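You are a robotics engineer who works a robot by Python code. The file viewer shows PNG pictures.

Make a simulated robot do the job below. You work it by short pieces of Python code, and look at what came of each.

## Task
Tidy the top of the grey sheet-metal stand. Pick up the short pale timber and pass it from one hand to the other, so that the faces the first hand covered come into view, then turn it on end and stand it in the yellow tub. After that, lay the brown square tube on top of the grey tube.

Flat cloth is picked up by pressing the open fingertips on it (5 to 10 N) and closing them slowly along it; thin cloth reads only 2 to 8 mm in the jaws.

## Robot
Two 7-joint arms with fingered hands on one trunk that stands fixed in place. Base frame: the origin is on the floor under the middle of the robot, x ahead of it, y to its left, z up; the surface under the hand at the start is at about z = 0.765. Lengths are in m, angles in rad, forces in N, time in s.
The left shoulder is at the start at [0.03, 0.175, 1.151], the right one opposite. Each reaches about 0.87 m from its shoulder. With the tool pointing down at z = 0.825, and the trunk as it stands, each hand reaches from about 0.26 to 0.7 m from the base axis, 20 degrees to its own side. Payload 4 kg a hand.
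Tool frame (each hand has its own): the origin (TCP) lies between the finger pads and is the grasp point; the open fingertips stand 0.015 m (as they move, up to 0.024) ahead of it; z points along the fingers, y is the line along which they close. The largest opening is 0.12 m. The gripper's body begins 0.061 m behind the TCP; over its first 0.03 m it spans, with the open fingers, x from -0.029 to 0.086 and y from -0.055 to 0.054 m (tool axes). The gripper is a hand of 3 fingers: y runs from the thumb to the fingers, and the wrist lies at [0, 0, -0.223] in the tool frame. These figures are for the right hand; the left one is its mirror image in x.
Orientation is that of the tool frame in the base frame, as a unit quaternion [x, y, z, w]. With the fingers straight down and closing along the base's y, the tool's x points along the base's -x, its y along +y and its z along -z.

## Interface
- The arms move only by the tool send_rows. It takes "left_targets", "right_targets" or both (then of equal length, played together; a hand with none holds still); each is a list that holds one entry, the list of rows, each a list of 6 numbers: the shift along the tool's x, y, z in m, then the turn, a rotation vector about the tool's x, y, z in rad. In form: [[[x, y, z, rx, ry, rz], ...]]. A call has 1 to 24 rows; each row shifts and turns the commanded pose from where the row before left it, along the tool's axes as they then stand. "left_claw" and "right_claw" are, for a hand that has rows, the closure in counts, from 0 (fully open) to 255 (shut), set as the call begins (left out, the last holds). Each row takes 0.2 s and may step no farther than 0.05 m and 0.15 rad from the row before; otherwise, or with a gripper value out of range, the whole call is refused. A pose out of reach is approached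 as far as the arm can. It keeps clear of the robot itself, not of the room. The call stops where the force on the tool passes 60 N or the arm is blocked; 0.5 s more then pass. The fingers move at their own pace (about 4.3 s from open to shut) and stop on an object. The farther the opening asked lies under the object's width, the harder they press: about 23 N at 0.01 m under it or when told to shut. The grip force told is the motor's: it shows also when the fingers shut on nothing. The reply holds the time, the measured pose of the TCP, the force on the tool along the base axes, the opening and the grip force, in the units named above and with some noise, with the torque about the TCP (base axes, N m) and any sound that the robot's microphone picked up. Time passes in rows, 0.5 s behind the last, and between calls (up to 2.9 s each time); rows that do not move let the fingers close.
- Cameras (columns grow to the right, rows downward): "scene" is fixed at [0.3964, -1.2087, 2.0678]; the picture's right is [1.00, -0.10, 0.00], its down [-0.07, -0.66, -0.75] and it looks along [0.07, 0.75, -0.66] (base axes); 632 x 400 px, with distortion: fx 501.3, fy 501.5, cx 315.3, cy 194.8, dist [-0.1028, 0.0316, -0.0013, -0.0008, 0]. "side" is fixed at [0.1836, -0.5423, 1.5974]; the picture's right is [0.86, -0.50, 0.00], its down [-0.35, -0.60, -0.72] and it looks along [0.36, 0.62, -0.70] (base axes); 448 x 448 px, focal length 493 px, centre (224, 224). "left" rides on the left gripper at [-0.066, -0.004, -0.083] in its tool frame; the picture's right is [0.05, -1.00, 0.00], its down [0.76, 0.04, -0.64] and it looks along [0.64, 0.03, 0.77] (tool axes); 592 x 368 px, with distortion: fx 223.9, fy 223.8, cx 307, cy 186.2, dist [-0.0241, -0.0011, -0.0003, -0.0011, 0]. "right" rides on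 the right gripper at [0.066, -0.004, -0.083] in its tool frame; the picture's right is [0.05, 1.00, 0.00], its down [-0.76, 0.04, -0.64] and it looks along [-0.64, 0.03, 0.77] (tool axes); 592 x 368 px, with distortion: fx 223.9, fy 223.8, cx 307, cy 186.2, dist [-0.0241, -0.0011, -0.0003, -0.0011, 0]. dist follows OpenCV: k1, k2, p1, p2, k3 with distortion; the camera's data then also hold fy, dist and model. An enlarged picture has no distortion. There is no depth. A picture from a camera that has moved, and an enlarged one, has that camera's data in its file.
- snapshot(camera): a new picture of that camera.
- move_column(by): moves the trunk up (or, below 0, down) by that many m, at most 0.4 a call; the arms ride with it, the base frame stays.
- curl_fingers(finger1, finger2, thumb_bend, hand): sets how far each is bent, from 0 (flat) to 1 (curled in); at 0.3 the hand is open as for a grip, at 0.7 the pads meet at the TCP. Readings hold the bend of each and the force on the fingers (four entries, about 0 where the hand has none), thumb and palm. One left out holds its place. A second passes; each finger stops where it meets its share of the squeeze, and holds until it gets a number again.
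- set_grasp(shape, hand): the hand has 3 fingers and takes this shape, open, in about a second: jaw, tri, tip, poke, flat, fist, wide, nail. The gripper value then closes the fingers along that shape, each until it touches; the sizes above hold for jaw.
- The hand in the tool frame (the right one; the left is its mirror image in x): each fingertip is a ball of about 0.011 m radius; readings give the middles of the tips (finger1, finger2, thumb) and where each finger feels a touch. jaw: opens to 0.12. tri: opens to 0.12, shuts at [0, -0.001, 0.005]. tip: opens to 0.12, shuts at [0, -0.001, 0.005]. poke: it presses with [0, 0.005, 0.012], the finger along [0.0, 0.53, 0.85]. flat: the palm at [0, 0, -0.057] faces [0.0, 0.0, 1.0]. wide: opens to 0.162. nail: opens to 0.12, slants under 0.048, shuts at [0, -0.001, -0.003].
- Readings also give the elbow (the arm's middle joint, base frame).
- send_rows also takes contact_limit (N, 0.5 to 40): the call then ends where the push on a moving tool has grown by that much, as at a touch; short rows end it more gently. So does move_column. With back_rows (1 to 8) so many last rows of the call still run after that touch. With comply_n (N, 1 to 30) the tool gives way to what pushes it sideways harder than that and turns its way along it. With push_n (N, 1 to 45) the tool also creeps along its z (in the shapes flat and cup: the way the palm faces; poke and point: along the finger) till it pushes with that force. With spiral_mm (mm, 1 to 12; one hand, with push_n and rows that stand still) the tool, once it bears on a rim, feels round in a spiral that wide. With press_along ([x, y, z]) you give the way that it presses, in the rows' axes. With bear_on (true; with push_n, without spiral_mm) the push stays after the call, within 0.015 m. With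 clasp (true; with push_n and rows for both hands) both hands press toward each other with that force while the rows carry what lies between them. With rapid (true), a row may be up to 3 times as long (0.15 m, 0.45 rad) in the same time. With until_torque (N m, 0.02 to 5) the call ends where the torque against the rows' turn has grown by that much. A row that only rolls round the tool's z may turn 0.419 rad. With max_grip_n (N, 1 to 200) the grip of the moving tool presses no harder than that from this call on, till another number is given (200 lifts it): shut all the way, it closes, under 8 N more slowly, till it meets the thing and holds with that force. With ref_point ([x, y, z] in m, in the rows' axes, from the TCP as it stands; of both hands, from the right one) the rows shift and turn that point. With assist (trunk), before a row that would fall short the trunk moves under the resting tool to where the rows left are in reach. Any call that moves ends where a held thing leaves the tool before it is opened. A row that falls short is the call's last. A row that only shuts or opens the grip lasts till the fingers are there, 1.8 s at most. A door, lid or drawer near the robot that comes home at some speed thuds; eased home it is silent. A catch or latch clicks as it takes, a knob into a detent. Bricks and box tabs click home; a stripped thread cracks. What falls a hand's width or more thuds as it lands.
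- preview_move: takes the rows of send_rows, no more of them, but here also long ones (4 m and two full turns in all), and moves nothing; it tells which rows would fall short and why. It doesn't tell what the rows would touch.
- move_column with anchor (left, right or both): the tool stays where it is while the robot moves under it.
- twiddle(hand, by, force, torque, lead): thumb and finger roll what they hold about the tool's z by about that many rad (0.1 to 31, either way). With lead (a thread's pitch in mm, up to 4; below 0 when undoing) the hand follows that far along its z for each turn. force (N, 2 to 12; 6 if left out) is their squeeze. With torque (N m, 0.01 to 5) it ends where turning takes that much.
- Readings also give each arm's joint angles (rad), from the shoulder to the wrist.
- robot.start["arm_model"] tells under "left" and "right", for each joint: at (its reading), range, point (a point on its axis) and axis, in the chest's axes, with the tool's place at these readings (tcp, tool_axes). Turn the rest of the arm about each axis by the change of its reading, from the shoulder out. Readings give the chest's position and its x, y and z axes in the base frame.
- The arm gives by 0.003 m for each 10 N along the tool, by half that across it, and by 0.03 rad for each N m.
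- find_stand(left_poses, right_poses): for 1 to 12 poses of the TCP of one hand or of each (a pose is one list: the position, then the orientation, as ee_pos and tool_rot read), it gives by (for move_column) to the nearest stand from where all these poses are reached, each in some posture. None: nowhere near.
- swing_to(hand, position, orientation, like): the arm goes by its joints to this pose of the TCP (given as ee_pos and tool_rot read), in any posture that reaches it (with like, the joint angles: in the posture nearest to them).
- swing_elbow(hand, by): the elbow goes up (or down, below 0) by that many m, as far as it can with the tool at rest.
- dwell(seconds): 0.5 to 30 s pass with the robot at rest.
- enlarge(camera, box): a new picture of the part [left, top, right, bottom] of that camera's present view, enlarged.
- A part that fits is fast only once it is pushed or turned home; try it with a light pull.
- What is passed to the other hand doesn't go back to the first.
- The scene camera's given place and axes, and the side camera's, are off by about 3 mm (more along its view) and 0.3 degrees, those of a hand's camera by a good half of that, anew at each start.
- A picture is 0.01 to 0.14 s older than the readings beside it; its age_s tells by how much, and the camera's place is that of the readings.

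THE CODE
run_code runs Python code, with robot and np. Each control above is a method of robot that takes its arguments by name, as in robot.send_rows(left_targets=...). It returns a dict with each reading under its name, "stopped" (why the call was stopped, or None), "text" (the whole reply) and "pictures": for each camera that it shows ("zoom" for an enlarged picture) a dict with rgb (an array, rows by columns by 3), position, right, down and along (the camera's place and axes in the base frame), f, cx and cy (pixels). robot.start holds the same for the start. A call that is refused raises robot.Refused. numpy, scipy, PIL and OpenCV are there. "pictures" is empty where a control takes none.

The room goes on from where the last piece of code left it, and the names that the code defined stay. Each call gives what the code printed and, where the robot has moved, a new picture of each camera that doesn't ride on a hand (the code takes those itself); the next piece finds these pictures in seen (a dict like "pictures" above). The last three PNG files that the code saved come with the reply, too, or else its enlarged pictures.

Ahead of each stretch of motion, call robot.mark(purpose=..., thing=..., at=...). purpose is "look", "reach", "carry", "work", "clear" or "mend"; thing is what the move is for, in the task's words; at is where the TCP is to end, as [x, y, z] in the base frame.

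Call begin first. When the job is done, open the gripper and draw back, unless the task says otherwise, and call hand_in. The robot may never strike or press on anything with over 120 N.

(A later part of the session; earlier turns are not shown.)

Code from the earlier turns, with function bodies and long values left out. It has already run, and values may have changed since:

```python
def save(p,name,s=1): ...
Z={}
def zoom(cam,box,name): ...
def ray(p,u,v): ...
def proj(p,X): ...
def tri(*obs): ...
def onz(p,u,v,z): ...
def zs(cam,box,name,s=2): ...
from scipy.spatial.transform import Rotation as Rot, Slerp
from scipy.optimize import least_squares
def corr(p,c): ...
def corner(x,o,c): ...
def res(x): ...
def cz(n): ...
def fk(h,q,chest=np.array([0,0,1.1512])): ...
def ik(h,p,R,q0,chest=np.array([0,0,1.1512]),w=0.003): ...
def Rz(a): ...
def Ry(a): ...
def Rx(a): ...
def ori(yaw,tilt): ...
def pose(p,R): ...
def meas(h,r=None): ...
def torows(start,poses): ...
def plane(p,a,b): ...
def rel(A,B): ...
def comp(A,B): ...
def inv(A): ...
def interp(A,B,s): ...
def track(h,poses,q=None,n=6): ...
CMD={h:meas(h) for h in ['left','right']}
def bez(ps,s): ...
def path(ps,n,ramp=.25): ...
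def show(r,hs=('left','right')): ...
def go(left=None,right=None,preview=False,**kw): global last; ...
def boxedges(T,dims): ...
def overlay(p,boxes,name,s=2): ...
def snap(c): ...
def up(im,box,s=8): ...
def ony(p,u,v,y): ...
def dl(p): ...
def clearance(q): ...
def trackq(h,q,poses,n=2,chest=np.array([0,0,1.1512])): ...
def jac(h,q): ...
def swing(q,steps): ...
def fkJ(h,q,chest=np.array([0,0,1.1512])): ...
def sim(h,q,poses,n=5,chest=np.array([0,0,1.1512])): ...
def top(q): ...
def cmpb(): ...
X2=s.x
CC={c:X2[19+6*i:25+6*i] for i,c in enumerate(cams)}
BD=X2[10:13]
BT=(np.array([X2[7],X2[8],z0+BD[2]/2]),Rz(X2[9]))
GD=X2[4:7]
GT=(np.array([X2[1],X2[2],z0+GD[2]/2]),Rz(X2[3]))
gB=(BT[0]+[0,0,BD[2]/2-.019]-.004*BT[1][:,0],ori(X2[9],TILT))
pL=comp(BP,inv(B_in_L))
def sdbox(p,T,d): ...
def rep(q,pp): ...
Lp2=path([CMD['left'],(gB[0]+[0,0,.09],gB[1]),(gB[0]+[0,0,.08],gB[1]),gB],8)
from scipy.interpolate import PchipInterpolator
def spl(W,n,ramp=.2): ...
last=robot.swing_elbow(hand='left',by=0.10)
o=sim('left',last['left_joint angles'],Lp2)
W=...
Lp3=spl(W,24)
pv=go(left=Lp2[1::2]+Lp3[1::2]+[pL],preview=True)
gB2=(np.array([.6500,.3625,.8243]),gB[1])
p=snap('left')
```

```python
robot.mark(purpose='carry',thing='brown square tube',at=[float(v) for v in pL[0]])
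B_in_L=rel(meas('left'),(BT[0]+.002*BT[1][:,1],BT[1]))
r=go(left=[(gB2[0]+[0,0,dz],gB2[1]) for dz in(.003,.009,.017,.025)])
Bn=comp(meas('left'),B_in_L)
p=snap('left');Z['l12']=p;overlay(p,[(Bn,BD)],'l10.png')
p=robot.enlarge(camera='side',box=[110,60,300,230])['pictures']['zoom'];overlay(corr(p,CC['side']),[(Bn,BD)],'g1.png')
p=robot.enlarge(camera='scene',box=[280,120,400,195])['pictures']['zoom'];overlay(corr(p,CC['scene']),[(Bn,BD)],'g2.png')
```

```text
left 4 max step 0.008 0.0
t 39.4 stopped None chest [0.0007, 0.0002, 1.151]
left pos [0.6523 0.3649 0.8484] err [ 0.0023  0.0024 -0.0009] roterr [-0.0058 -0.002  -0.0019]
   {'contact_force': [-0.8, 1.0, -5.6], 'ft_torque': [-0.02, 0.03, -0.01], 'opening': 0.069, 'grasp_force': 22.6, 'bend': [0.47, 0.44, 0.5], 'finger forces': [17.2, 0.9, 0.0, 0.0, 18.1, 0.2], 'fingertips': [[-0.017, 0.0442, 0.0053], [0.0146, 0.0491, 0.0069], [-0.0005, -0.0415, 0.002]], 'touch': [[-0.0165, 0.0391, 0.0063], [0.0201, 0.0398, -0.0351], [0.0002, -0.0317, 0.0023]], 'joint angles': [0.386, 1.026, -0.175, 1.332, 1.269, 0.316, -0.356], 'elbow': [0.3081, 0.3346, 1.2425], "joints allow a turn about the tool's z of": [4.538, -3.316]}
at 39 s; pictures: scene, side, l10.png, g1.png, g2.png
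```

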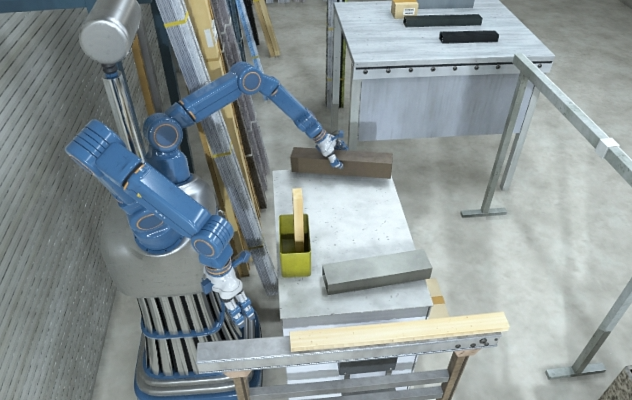

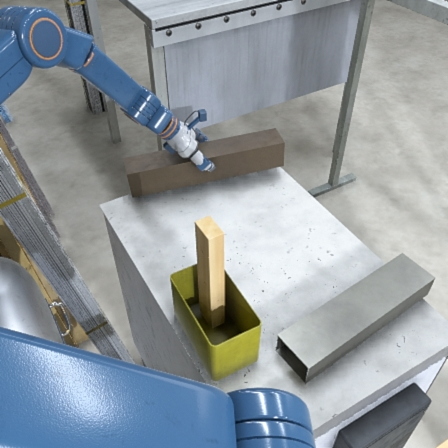

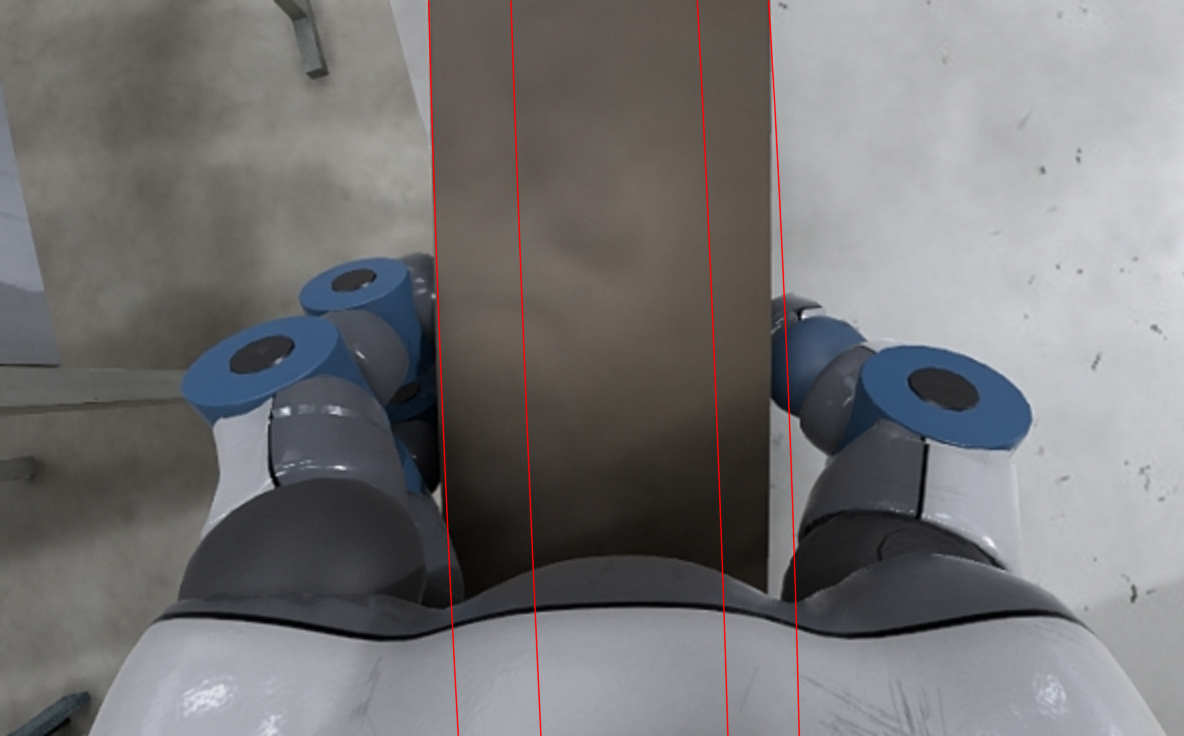

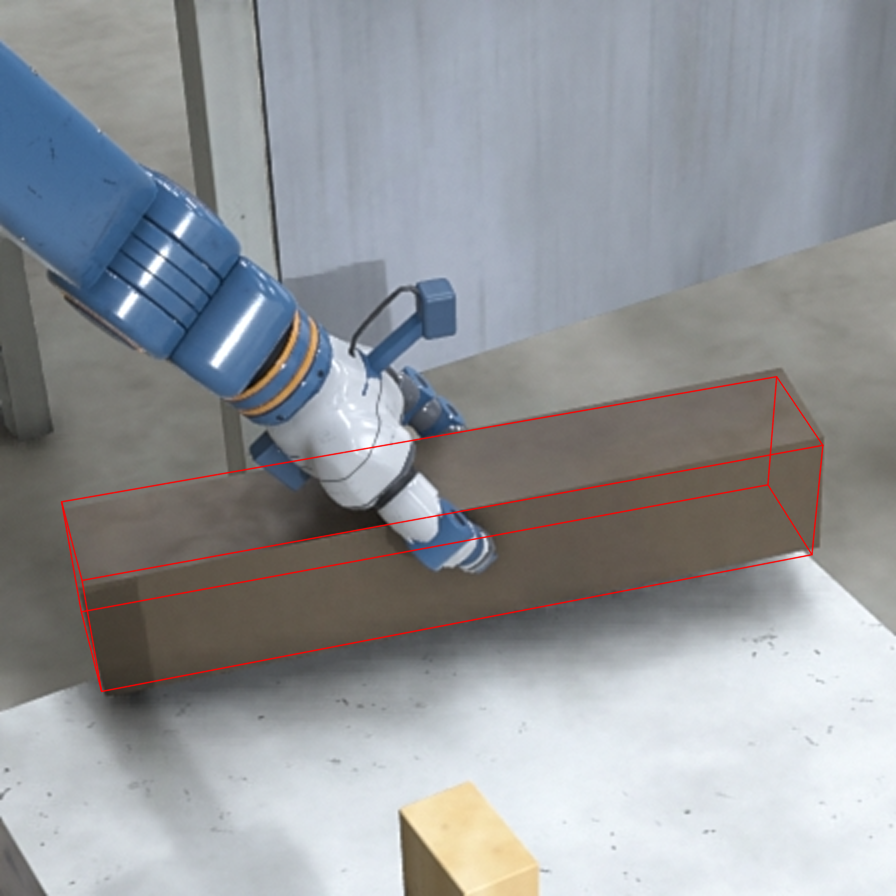

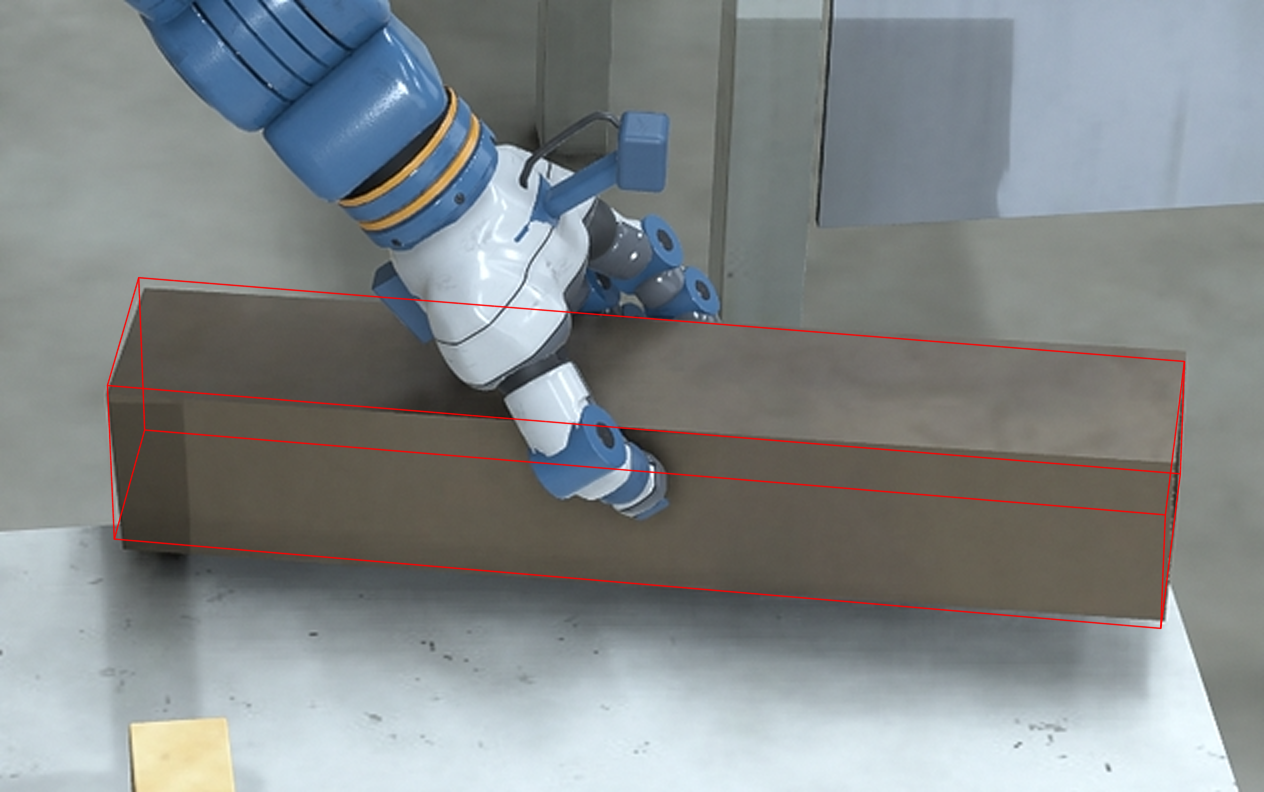

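```python
pS=corr(robot.enlarge(camera='side',box=[110,60,300,230])['pictures']['zoom'],CC['side'])
pC=corr(robot.enlarge(camera='scene',box=[280,120,400,195])['pictures']['zoom'],CC['scene'])
pH=corr(snap('left'),CC['left'])
def fitbox(T0,dims,pts,lines=()):
    def TT(x):return comp(T0,(x[:3],Rot.from_rotvec(x[3:]).as_matrix()))
    def f(x):
        T=TT(x);r=[]
        for p,c,u,v in pts:r+=list(proj(p,T[0]+T[1]@(np.array(c)*dims/2))-np.array([u,v])/2)
        for p,c1,c2,u,v in lines:
            o,d=ray(p,u/2,v/2);a,b=[T[0]+T[1]@(np.array(c)*dims/2) for c in(c1,c2)]
            n=np.cross(a-o,b-o);r.append(d@n/np.linalg.norm(n)*p['f']*.5)
        return r
    s=least_squares(f,np.zeros(6),x_scale=.01);print('fit',s.x,np.abs(s.fun).max());return TT(s.x)
Bf=fitbox(Bn,BD,[(pS,(-1,1,1),62,503),(pS,(-1,-1,1),80,586),(pS,(-1,-1,-1),105,695),(pS,(1,1,1),781,369),(pS,(1,-1,1),824,437),(pS,(1,-1,-1),818,546),
(pC,(-1,1,1),144,289),(pC,(-1,-1,1),109,400),(pC,(-1,-1,-1),123,549),(pC,(1,1,1),1185,351),(pC,(1,-1,1),1169,463),(pC,(1,-1,-1),1165,619)],
[(pH,(-1,1,1),(1,1,1),428,5),(pH,(-1,1,1),(1,1,1),441,480),(pH,(-1,-1,1),(1,-1,1),770,5),(pH,(-1,-1,1),(1,-1,1),767,570)])
print(Bf[0],np.degrees(Rot.from_matrix(Bf[1]).as_euler('ZYX')))
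overlay(pC,[(Bf,BD)],'g2.png');overlay(pH,[(Bf,BD)],'l10.png')
B_in_L=rel(meas('left'),Bf)
CMD['left']=meas('left')
def splB(W,n,R_start,ramp=.2):
    W=np.array(W,float);d=np.r_[0,np.cumsum(np.linalg.norm(np.diff(W[:,:3],axis=0),axis=1))]
    f=PchipInterpolator(d/d[-1],W);t=(np.arange(n)+.5)/n;v=np.minimum(1,np.minimum(t,1-t)/ramp);u=np.minimum(np.cumsum(v)/v.sum(),1)
    e=Rot.from_matrix(Rz(W[0,3]).T@R_start).as_rotvec()
    return [comp((w[:3],Rz(w[3])@Rot.from_rotvec(e*(1-k)).as_matrix()),inv(B_in_L)) for w,k in zip(f(u),u)]
BP=(GT[0]+[0,0,GD[2]/2+BD[2]/2]-.017*GT[1][:,0],GT[1]);pL=comp(BP,inv(B_in_L))
W=[[*Bf[0],X2[9]],[.72,.22,.94,-.15],[.738,.09,.985,-.05],[.734,-.02,.995,.03],[.705,-.13,.985,.08],[*(BP[0]+[0,0,.115]),X2[3]]]
Lp3=splB(W,24,Bf[1],.25)
for q,pp in zip(sim('left',last['left_joint angles'],Lp3+[pL]),Lp3+[pL]):print(pp[0],q.round(2),fk('left',q)[2][3],rep(q,pp))
pv=go(left=Lp3[1::2]+[pL],preview=True)
```

```text
fit [ 0.0008  0.003  -0.0021  0.0118 -0.0542 -0.0394] 2.9817250594696816
[0.6549 0.3693 0.8253] [-15.7254  -3.0924   0.7386]
[0.6536 0.3631 0.8505] [ 0.37  1.03 -0.18  1.33  1.26  0.32 -0.34] [0.3097 0.3333 1.2436] bundle [0.124 0.096] arm-timber 0.385 tube-timber 0.365 tube-tub 0.342 tube-grey 0.398 reach 0.549
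[0.6573 0.3575 0.8566] [ 0.35  1.02 -0.2   1.33  1.26  0.31 -0.31] [0.3112 0.3278 1.2479] bundle [0.127 0.1  ] arm-timber 0.380 tube-timber 0.360 tube-tub 0.338 tube-grey 0.393 reach 0.548
[0.6635 0.348  0.8666] [ 0.31  1.01 -0.22  1.33  1.24  0.31 -0.26] [0.3138 0.3183 1.2548] bundle [0.132 0.107] arm-timber 0.372 tube-timber 0.353 tube-tub 0.330 tube-grey 0.384 reach 0.548
[0.6717 0.3343 0.8801] [ 0.25  1.   -0.26  1.33  1.22  0.31 -0.18] [0.3171 0.3043 1.2638] bundle [0.139 0.116] arm-timber 0.360 tube-timber 0.340 tube-tub 0.318 tube-grey 0.372 reach 0.547
[0.6817 0.316  0.8966] [ 0.17  0.99 -0.31  1.34  1.2   0.31 -0.08] [0.3207 0.2851 1.2743] bundle [0.15  0.127] arm-timber 0.346 tube-timber 0.324 tube-tub 0.302 tube-grey 0.356 reach 0.547
[0.6929 0.2926 0.9155] [ 0.07  0.99 -0.38  1.33  1.16  0.31  0.05] [0.3242 0.2602 1.2852] bundle [0.164 0.142] arm-timber 0.328 tube-timber 0.302 tube-tub 0.280 tube-grey 0.338 reach 0.548
[0.7035 0.266  0.9343] [-0.04  1.   -0.47  1.32  1.13  0.32  0.19] [0.3267 0.2317 1.2946] bundle [0.183 0.158] arm-timber 0.308 tube-timber 0.275 tube-tub 0.254 tube-grey 0.319 reach 0.549
[0.7124 0.2384 0.9511] [-0.15  1.01 -0.56  1.31  1.1   0.33  0.34] [0.3275 0.2023 1.3014] bundle [0.202 0.175] arm-timber 0.289 tube-timber 0.246 tube-tub 0.225 tube-grey 0.301 reach 0.551
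[0.7195 0.2098 0.9658] [-0.25  1.04 -0.64  1.3   1.07  0.35  0.48] [0.3266 0.1727 1.3056] bundle [0.223 0.188] arm-timber 0.272 tube-timber 0.215 tube-tub 0.195 tube-grey 0.283 reach 0.554
[0.7259 0.1793 0.9796] [-0.36  1.08 -0.74  1.27  1.04  0.37  0.64] [0.3243 0.1411 1.3064] bundle [0.246 0.202] arm-timber 0.254 tube-timber 0.183 tube-tub 0.163 tube-grey 0.265 reach 0.558
[0.7316 0.147  0.9923] [-0.46  1.13 -0.83  1.24  1.01  0.41  0.81] [0.3205 0.1089 1.3031] bundle [0.27  0.214] arm-timber 0.238 tube-timber 0.149 tube-tub 0.132 tube-grey 0.247 reach 0.563
[0.7357 0.1138 1.0024] [-0.55  1.19 -0.93  1.19  0.98  0.45  0.97] [0.3154 0.0786 1.2963] bundle [0.294 0.223] arm-timber 0.225 tube-timber 0.117 tube-tub 0.104 tube-grey 0.227 reach 0.570
[0.7371 0.0805 1.0088] [-0.62  1.25 -1.    1.15  0.96  0.5   1.13] [0.3095 0.0515 1.2871] bundle [0.317 0.23 ] arm-timber 0.213 tube-timber 0.088 tube-tub 0.084 tube-grey 0.207 reach 0.577
[0.7367 0.0465 1.0133] [-0.68  1.32 -1.07  1.09  0.94  0.54  1.29] [0.3029 0.0271 1.2757] bundle [0.337 0.233] arm-timber 0.205 tube-timber 0.069 tube-tub 0.077 tube-grey 0.188 reach 0.584
[0.7356 0.012  1.0167] [-0.73  1.39 -1.14  1.02  0.91  0.6   1.45] [0.2969 0.0065 1.2617] bundle [0.356 0.236] arm-timber 0.200 tube-timber 0.066 tube-tub 0.080 tube-grey 0.171 reach 0.593
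[ 0.7339 -0.0221  1.0182] [-0.76  1.45 -1.2   0.93  0.89  0.66  1.6 ] [ 0.2928 -0.0088  1.2461] bundle [0.37  0.238] arm-timber 0.197 tube-timber 0.065 tube-tub 0.081 tube-grey 0.156 reach 0.604
[ 0.7295 -0.0558  1.0172] [-0.78  1.51 -1.26  0.84  0.86  0.73  1.75] [ 0.2894 -0.0204  1.2309] bundle [0.382 0.238] arm-timber 0.191 tube-timber 0.059 tube-tub 0.078 tube-grey 0.143 reach 0.613
[ 0.7207 -0.0892  1.0142] [-0.81  1.57 -1.3   0.76  0.84  0.78  1.88] [ 0.2849 -0.031   1.2178] bundle [0.392 0.238] arm-timber 0.188 tube-timber 0.052 tube-tub 0.072 tube-grey 0.133 reach 0.621
[ 0.7108 -0.1191  1.0104] [-0.82  1.61 -1.33  0.68  0.82  0.83  1.99] [ 0.2815 -0.0385  1.2062] bundle [0.4   0.238] arm-timber 0.188 tube-timber 0.063 tube-tub 0.066 tube-grey 0.129 reach 0.627
[ 0.7021 -0.1426  1.0068] [-0.82  1.65 -1.36  0.6   0.81  0.88  2.08] [ 0.2806 -0.0418  1.1962] bundle [0.404 0.238] arm-timber 0.189 tube-timber 0.080 tube-tub 0.061 tube-grey 0.126 reach 0.632
[ 0.694  -0.1603  1.0024] [-0.83  1.67 -1.38  0.55  0.79  0.91  2.15] [ 0.2794 -0.0446  1.1887] bundle [0.408 0.238] arm-timber 0.188 tube-timber 0.096 tube-tub 0.056 tube-grey 0.122 reach 0.636
[ 0.6874 -0.1725  0.9986] [-0.83  1.69 -1.39  0.51  0.79  0.93  2.2 ] [ 0.2782 -0.0468  1.1836] bundle [0.41  0.238] arm-timber 0.188 tube-timber 0.107 tube-tub 0.052 tube-grey 0.118 reach 0.637
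[ 0.6834 -0.1798  0.9962] [-0.83  1.7  -1.39  0.49  0.78  0.95  2.22] [ 0.2776 -0.0478  1.1805] bundle [0.411 0.238] arm-timber 0.188 tube-timber 0.114 tube-tub 0.051 tube-grey 0.116 reach 0.638
[ 0.682  -0.1822  0.9954] [-0.83  1.7  -1.39  0.48  0.78  0.95  2.23] [ 0.2775 -0.0481  1.1794] bundle [0.412 0.238] arm-timber 0.188 tube-timber 0.117 tube-tub 0.050 tube-grey 0.115 reach 0.639
[ 0.682  -0.1822  0.8804] [-0.63  1.91 -1.47  0.16  0.73  0.91  2.46] [ 0.3038 -0.0095  1.0986] bundle [0.386 0.238] arm-timber 0.097 tube-timber 0.117 tube-tub 0.012 tube-grey -0.000 reach 0.645
left 13 max step 0.115 0.057
every row is in reach
left fingertips at the last pose, as now bent (base frame): [[0.692, -0.135, 0.886], [0.668, -0.135, 0.865], [0.689, -0.222, 0.879]]
at 39 s; pictures: scene, side, g2.png, l10.png
```

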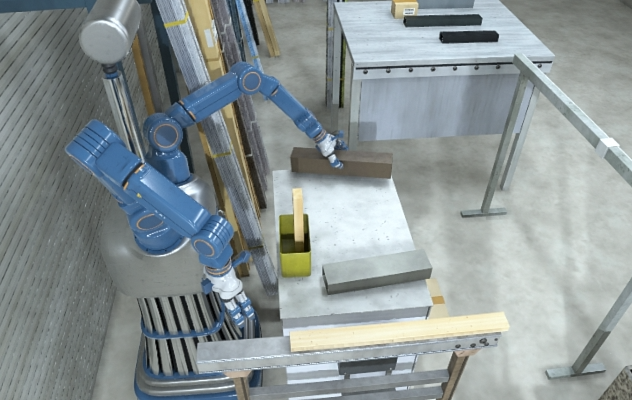

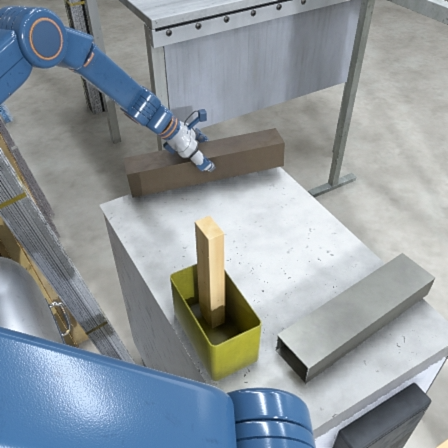

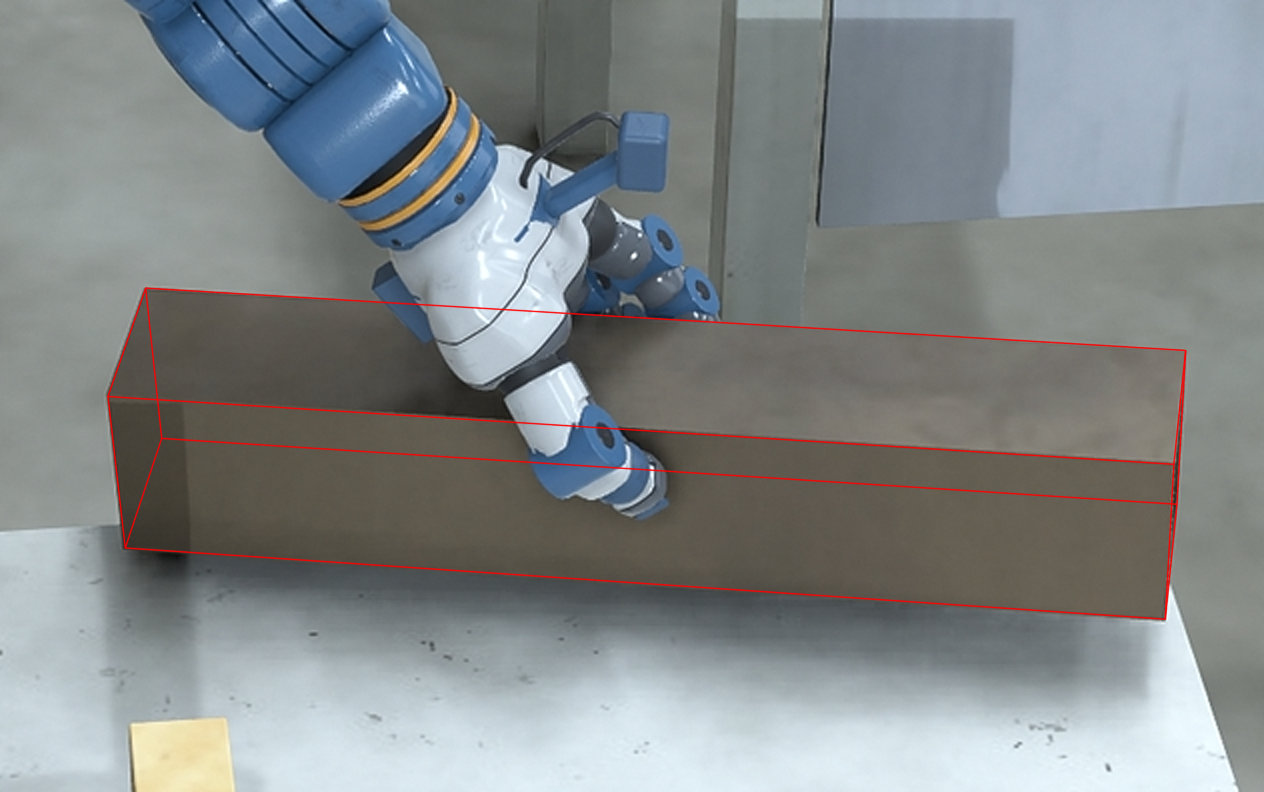

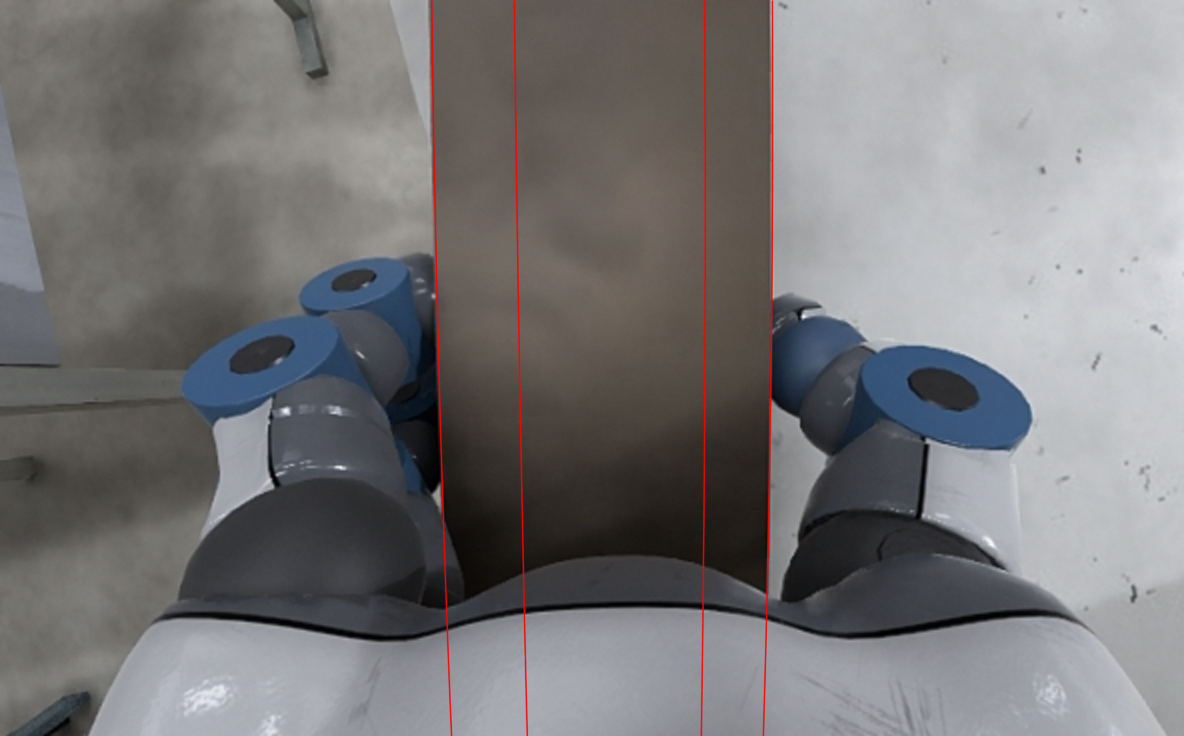

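```python
BP=(GT[0]+[0,0,GD[2]/2+BD[2]/2]-.024*GT[1][:,0],GT[1]);pL=comp(BP,inv(B_in_L))
W=[[*Bf[0],X2[9]],[.72,.22,.94,-.15],[.738,.09,.985,-.05],[.734,-.02,.995,.03],[.702,-.13,.985,.08],[*(BP[0]+[0,0,.115]),X2[3]]]
Lp3=splB(W,24,Bf[1],.25)
pv=go(left=Lp3,preview=True)
if 'every row is in reach' in pv['text']:
    robot.mark(purpose='carry',thing='brown square tube',at=[float(v) for v in pL[0]])
    r=go(left=Lp3)
def views(boxes):
    global pS,pC,pH
    pS=corr(robot.enlarge(camera='side',box=[170,120,448,398])['pictures']['zoom'],CC['side'])
    pC=corr(robot.enlarge(camera='scene',box=[275,185,450,300])['pictures']['zoom'],CC['scene'])
    pH=corr(snap('left'),CC['left'])
    overlay(pS,boxes,'g1.png');overlay(pC,boxes,'g2.png');overlay(pH,boxes,'l10.png')
Bn=comp(meas('left'),B_in_L);views([(Bn,BD)])
```

```text
left 24 max step 0.035 0.029
every row is in reach
left fingertips at the last pose, as now bent (base frame): [[0.685, -0.136, 1.001], [0.661, -0.135, 0.98], [0.682, -0.223, 0.994]]
left 24 max step 0.035 0.029
t 44.6 stopped None chest [0.0011, -0.0002, 1.1515]
left pos [ 0.6768 -0.1836  0.996 ] err [ 0.0018 -0.0007  0.0006] roterr [-0.0025 -0.0007  0.0002]
   {'contact_force': [-0.1, 0.8, -5.2], 'ft_torque': [-0.03, 0.01, 0.02], 'opening': 0.0703, 'grasp_force': 23.0, 'bend': [0.46, 0.43, 0.5], 'finger forces': [16.9, 1.4, 0.0, 0.0, 18.0, 0.1], 'fingertips': [[-0.0148, 0.0457, 0.0049], [0.0146, 0.0491, 0.0069], [0.0008, -0.0396, 0.0023]], 'touch': [[-0.015, 0.0396, 0.0045], [0.019, 0.0407, -0.0328], [-0.0008, -0.0309, 0.0028]], 'joint angles': [-0.888, 1.677, -1.333, 0.588, 0.742, 0.901, 2.208], 'elbow': [0.2646, -0.061, 1.1903], "joints allow a turn about the tool's z of": [5.411, -0.873]}
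at 45 s; pictures: scene, side, g1.png, g2.png, l10.png
```

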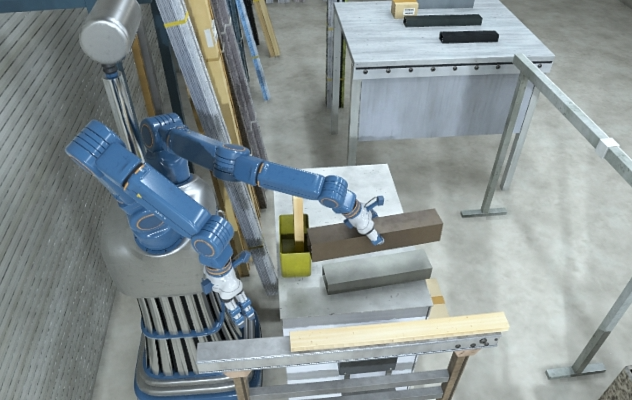

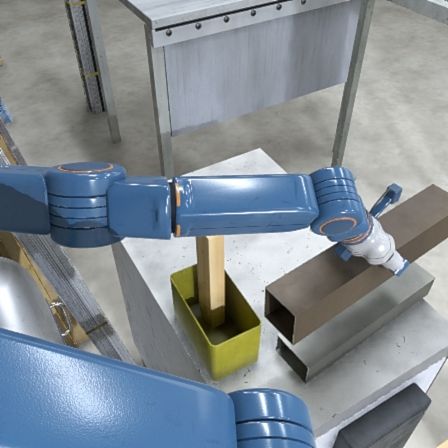

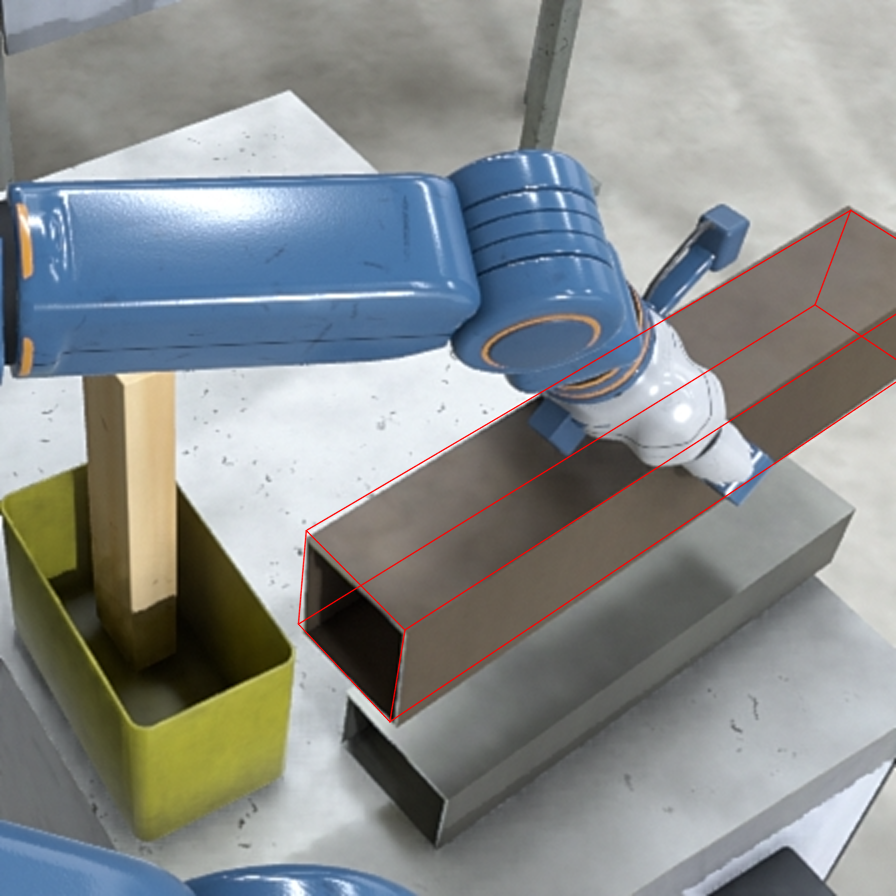

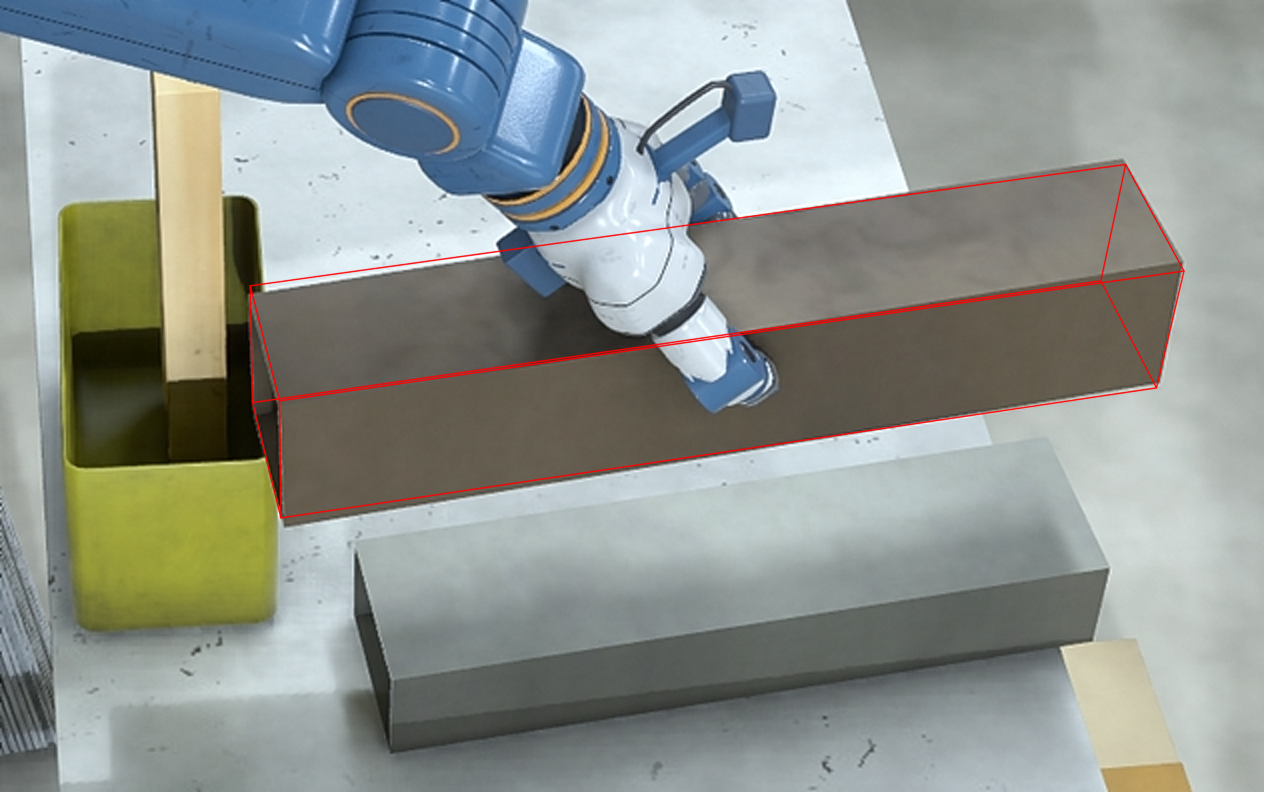

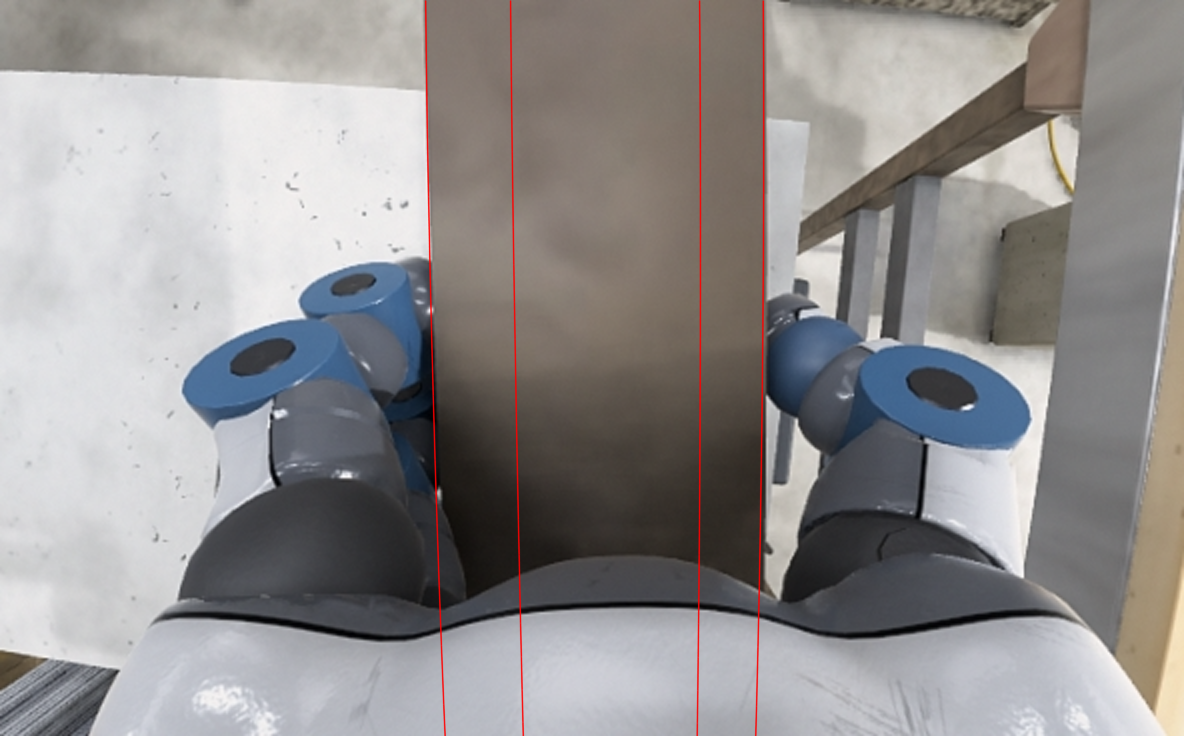

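```python
Bf=fitbox(Bn,BD,[(pS,(-1,1,1),307,537),(pS,(-1,-1,1),404,632),(pS,(-1,-1,-1),397,727),(pS,(-1,1,-1),303,631),(pS,(1,1,1),848,206),
(pC,(-1,1,1),249,294),(pC,(-1,-1,1),280,404),(pC,(-1,-1,-1),283,527),(pC,(1,1,1),1122,159),(pC,(1,-1,1),1182,262),(pC,(1,-1,-1),1158,383)],
[(pH,(-1,1,1),(1,1,1),425,5),(pH,(-1,1,1),(1,1,1),438,480),(pH,(-1,-1,1),(1,-1,1),766,5),(pH,(-1,-1,1),(1,-1,1),762,570)])
print(Bf[0],np.degrees(Rot.from_matrix(Bf[1]).as_euler('ZYX')),np.degrees(X2[3]))
Gf=fitbox(GT,GD,[(pS,(-1,-1,1),445,799),(pS,(-1,-1,-1),439,848),(pS,(-1,1,-1),343,742),(pS,(1,-1,1),855,509),(pC,(-1,1,1),355,541),(pC,(-1,-1,1),393,680),(pC,(-1,-1,-1),390,752),(pC,(1,1,1),1046,436),(pC,(1,-1,1),1109,568)])
print(Gf[0],np.degrees(Rot.from_matrix(Gf[1]).as_euler('ZYX')))
print('tub corner',tri((pS,296/2,655/2),(pC,276/2,456/2)),onz(pC,255/2,459/2,.884),onz(pS,275/2,667/2,.884))
B_in_L=rel(meas('left'),Bf);CMD['left']=meas('left')
BP=(GT[0]+[0,0,GD[2]/2+BD[2]/2]-.024*GT[1][:,0],GT[1]@Ry(-.008));pL=comp(BP,inv(B_in_L))
Lp4=path([CMD['left'],(pL[0]+[0,0,.07],pL[1]),(pL[0]+[0,0,.011],pL[1])],8)
for q,pp in zip(sim('left',last['left_joint angles'],Lp4+[pL]),Lp4+[pL]):print(pp[0],q.round(2),fk('left',q)[2][3],rep(q,pp))
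pv=go(left=Lp4+[pL,(pL[0]-[0,0,.006],pL[1])],preview=True)
```

```text
fit [-0.0002 -0.0013  0.0004 -0.0336 -0.0116  0.0076] 1.0230559839857278
[ 0.6764 -0.1803  0.9732] [ 5.7683 -0.6819 -2.0773] 5.311850147724133
fit [ 0.0003  0.0006 -0.0011 -0.0038  0.0015  0.0018] 1.588063417538649
[ 0.6988 -0.1754  0.7916] [ 5.4167  0.0866 -0.2159]
tub corner (array([ 0.4845, -0.1487,  0.8816]), array([0.0002, 0.0002])) [ 0.4746 -0.1515  0.884 ] [ 0.4695 -0.1509  0.884 ]
[ 0.6767 -0.1835  0.9916] [-0.87  1.69 -1.34  0.56  0.74  0.91  2.22] [ 0.2686 -0.0568  1.1852] bundle [0.417 0.238] arm-timber 0.192 tube-timber 0.119 tube-tub 0.046 tube-grey 0.109 reach 0.635
[ 0.6763 -0.1832  0.9785] [-0.86  1.71 -1.34  0.55  0.74  0.9   2.23] [ 0.2693 -0.0571  1.1778] bundle [0.418 0.238] arm-timber 0.184 tube-timber 0.119 tube-tub 0.034 tube-grey 0.096 reach 0.635
[ 0.6758 -0.1829  0.9609] [-0.85  1.74 -1.34  0.54  0.73  0.88  2.24] [ 0.2706 -0.0567  1.1675] bundle [0.418 0.238] arm-timber 0.173 tube-timber 0.118 tube-tub 0.019 tube-grey 0.079 reach 0.636
[ 0.6755 -0.1826  0.9434] [-0.84  1.77 -1.34  0.52  0.73  0.87  2.26] [ 0.2725 -0.0552  1.1566] bundle [0.418 0.238] arm-timber 0.161 tube-timber 0.118 tube-tub 0.014 tube-grey 0.062 reach 0.637
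[ 0.6753 -0.1825  0.9259] [-0.82  1.8  -1.35  0.49  0.73  0.86  2.28] [ 0.2751 -0.0524  1.1451] bundle [0.417 0.238] arm-timber 0.149 tube-timber 0.117 tube-tub 0.013 tube-grey 0.045 reach 0.638
[ 0.6752 -0.1824  0.9083] [-0.79  1.83 -1.36  0.45  0.72  0.86  2.31] [ 0.2787 -0.0477  1.1326] bundle [0.414 0.238] arm-timber 0.137 tube-timber 0.117 tube-tub 0.013 tube-grey 0.027 reach 0.640
[ 0.6752 -0.1823  0.8952] [-0.76  1.86 -1.37  0.4   0.71  0.86  2.34] [ 0.2826 -0.0421  1.1223] bundle [0.41  0.238] arm-timber 0.127 tube-timber 0.117 tube-tub 0.013 tube-grey 0.014 reach 0.641
[ 0.6752 -0.1823  0.8908] [-0.75  1.87 -1.38  0.38  0.71  0.86  2.35] [ 0.2843 -0.0396  1.1185] bundle [0.408 0.238] arm-timber 0.123 tube-timber 0.117 tube-tub 0.013 tube-grey 0.010 reach 0.642
[ 0.6752 -0.1823  0.8798] [-0.71  1.89 -1.4   0.29  0.69  0.88  2.4 ] [ 0.2911 -0.0291  1.107 ] bundle [0.4   0.238] arm-timber 0.112 tube-timber 0.117 tube-tub 0.013 tube-grey -0.001 reach 0.643
left 10 max step 0.018 0.01
every row is in reach
left fingertips at the last pose, as now bent (base frame): [[0.682, -0.133, 0.879], [0.659, -0.133, 0.86], [0.679, -0.22, 0.871]]
at 45 s; pictures: scene, side
```

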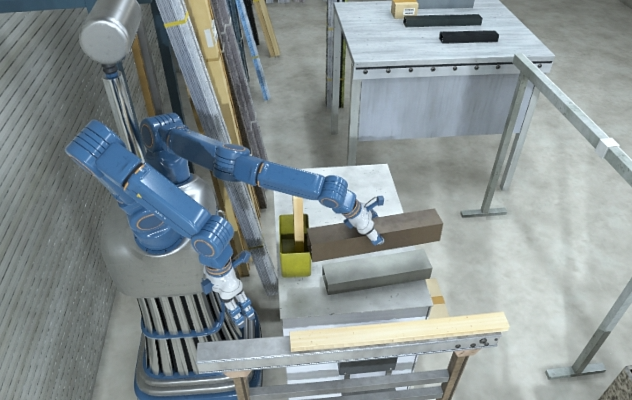

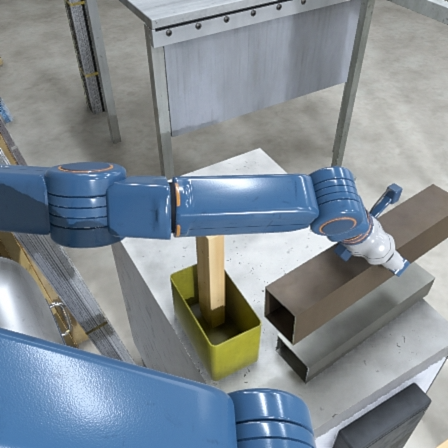

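```python
BP=(GT[0]+[0,0,GD[2]/2+BD[2]/2]-.025*GT[1][:,0],GT[1]@Ry(-.010)@Rx(-.017));pL=comp(BP,inv(B_in_L))
Lp4=path([CMD['left'],(pL[0]+[0,0,.07],pL[1]),(pL[0]+[0,0,.010],pL[1])],8)
robot.mark(purpose='carry',thing='brown square tube',at=[float(v) for v in pL[0]])
r=go(left=Lp4)
if not r['stopped'] and 'leant' not in r['text'] and r['left_contact_force'][2]<-3.5:
    r=go(left=[(pL[0]+[0,0,.010-.002*k],pL[1]) for k in range(1,10)],contact_limit=6)
Bn=comp(meas('left'),B_in_L);print(Bn[0],BP[0]);views([((BP[0],GT[1]),BD)])
```

```text
left 8 max step 0.018 0.005
t 46.6 stopped None chest [0.0008, -0.0004, 1.1515]
left pos [ 0.6727 -0.1813  0.8887] err [-0.0014  0.0008 -0.0011] roterr [ 0.0028  0.002  -0.0017]
   {'contact_force': [1.1, 0.2, -4.7], 'ft_torque': [-0.05, 0.0, 0.0], 'opening': 0.0701, 'grasp_force': 22.5, 'bend': [0.46, 0.43, 0.51], 'finger forces': [16.3, 1.1, 0.1, 0.0, 17.2, 0.1], 'fingertips': [[-0.0154, 0.046, 0.0049], [0.0146, 0.0491, 0.0069], [-0.0001, -0.0395, 0.0023]], 'touch': [[-0.0153, 0.0387, 0.005], [0.0198, 0.0397, -0.0323], [-0.0001, -0.0314, 0.0034]], 'joint angles': [-0.829, 1.843, -1.312, 0.539, 0.717, 0.78, 2.29], 'elbow': [0.2708, -0.0561, 1.1294], "joints allow a turn about the tool's z of": [5.585, -0.698]}
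left 9 max step 0.002 0.0
t 48.7 stopped stopped in row 8 (left hand): the force on the tool changed by as much as was asked; the commanded pose now lies on the row's line, as far along as the tool got chest [0.0007, -0.0003, 1.1515]
left pos [ 0.6724 -0.1811  0.8794] err [-0.0017  0.001   0.0076] roterr [0.004  0.004  0.0008]
   {'contact_force': [0.2, 0.3, -2.1], 'ft_torque': [-0.03, 0.02, 0.0], 'opening': 0.0695, 'grasp_force': 23.0, 'bend': [0.46, 0.43, 0.51], 'finger forces': [16.6, 1.5, 0.0, 0.1, 17.8, 0.1], 'fingertips': [[-0.0154, 0.046, 0.0049], [0.0135, 0.0486, 0.0071], [-0.0001, -0.0395, 0.0023]], 'touch': [[-0.0152, 0.0392, 0.0054], [0.0189, 0.0401, -0.0329], [-0.0004, -0.0312, 0.0036]], 'joint angles': [-0.81, 1.862, -1.316, 0.504, 0.709, 0.782, 2.313], 'elbow': [0.2733, -0.0517, 1.1224], "joints allow a turn about the tool's z of": [5.585, -0.698]}
stopped in row 8 (left hand) the force on the tool changed by as much as was asked; the commanded pose now lies on the row's line, as far along as the tool got
[ 0.6718 -0.1772  0.8567] [ 0.6736 -0.1783  0.8572]
at 49 s; pictures: scene, side, g1.png, g2.png, l10.png
```

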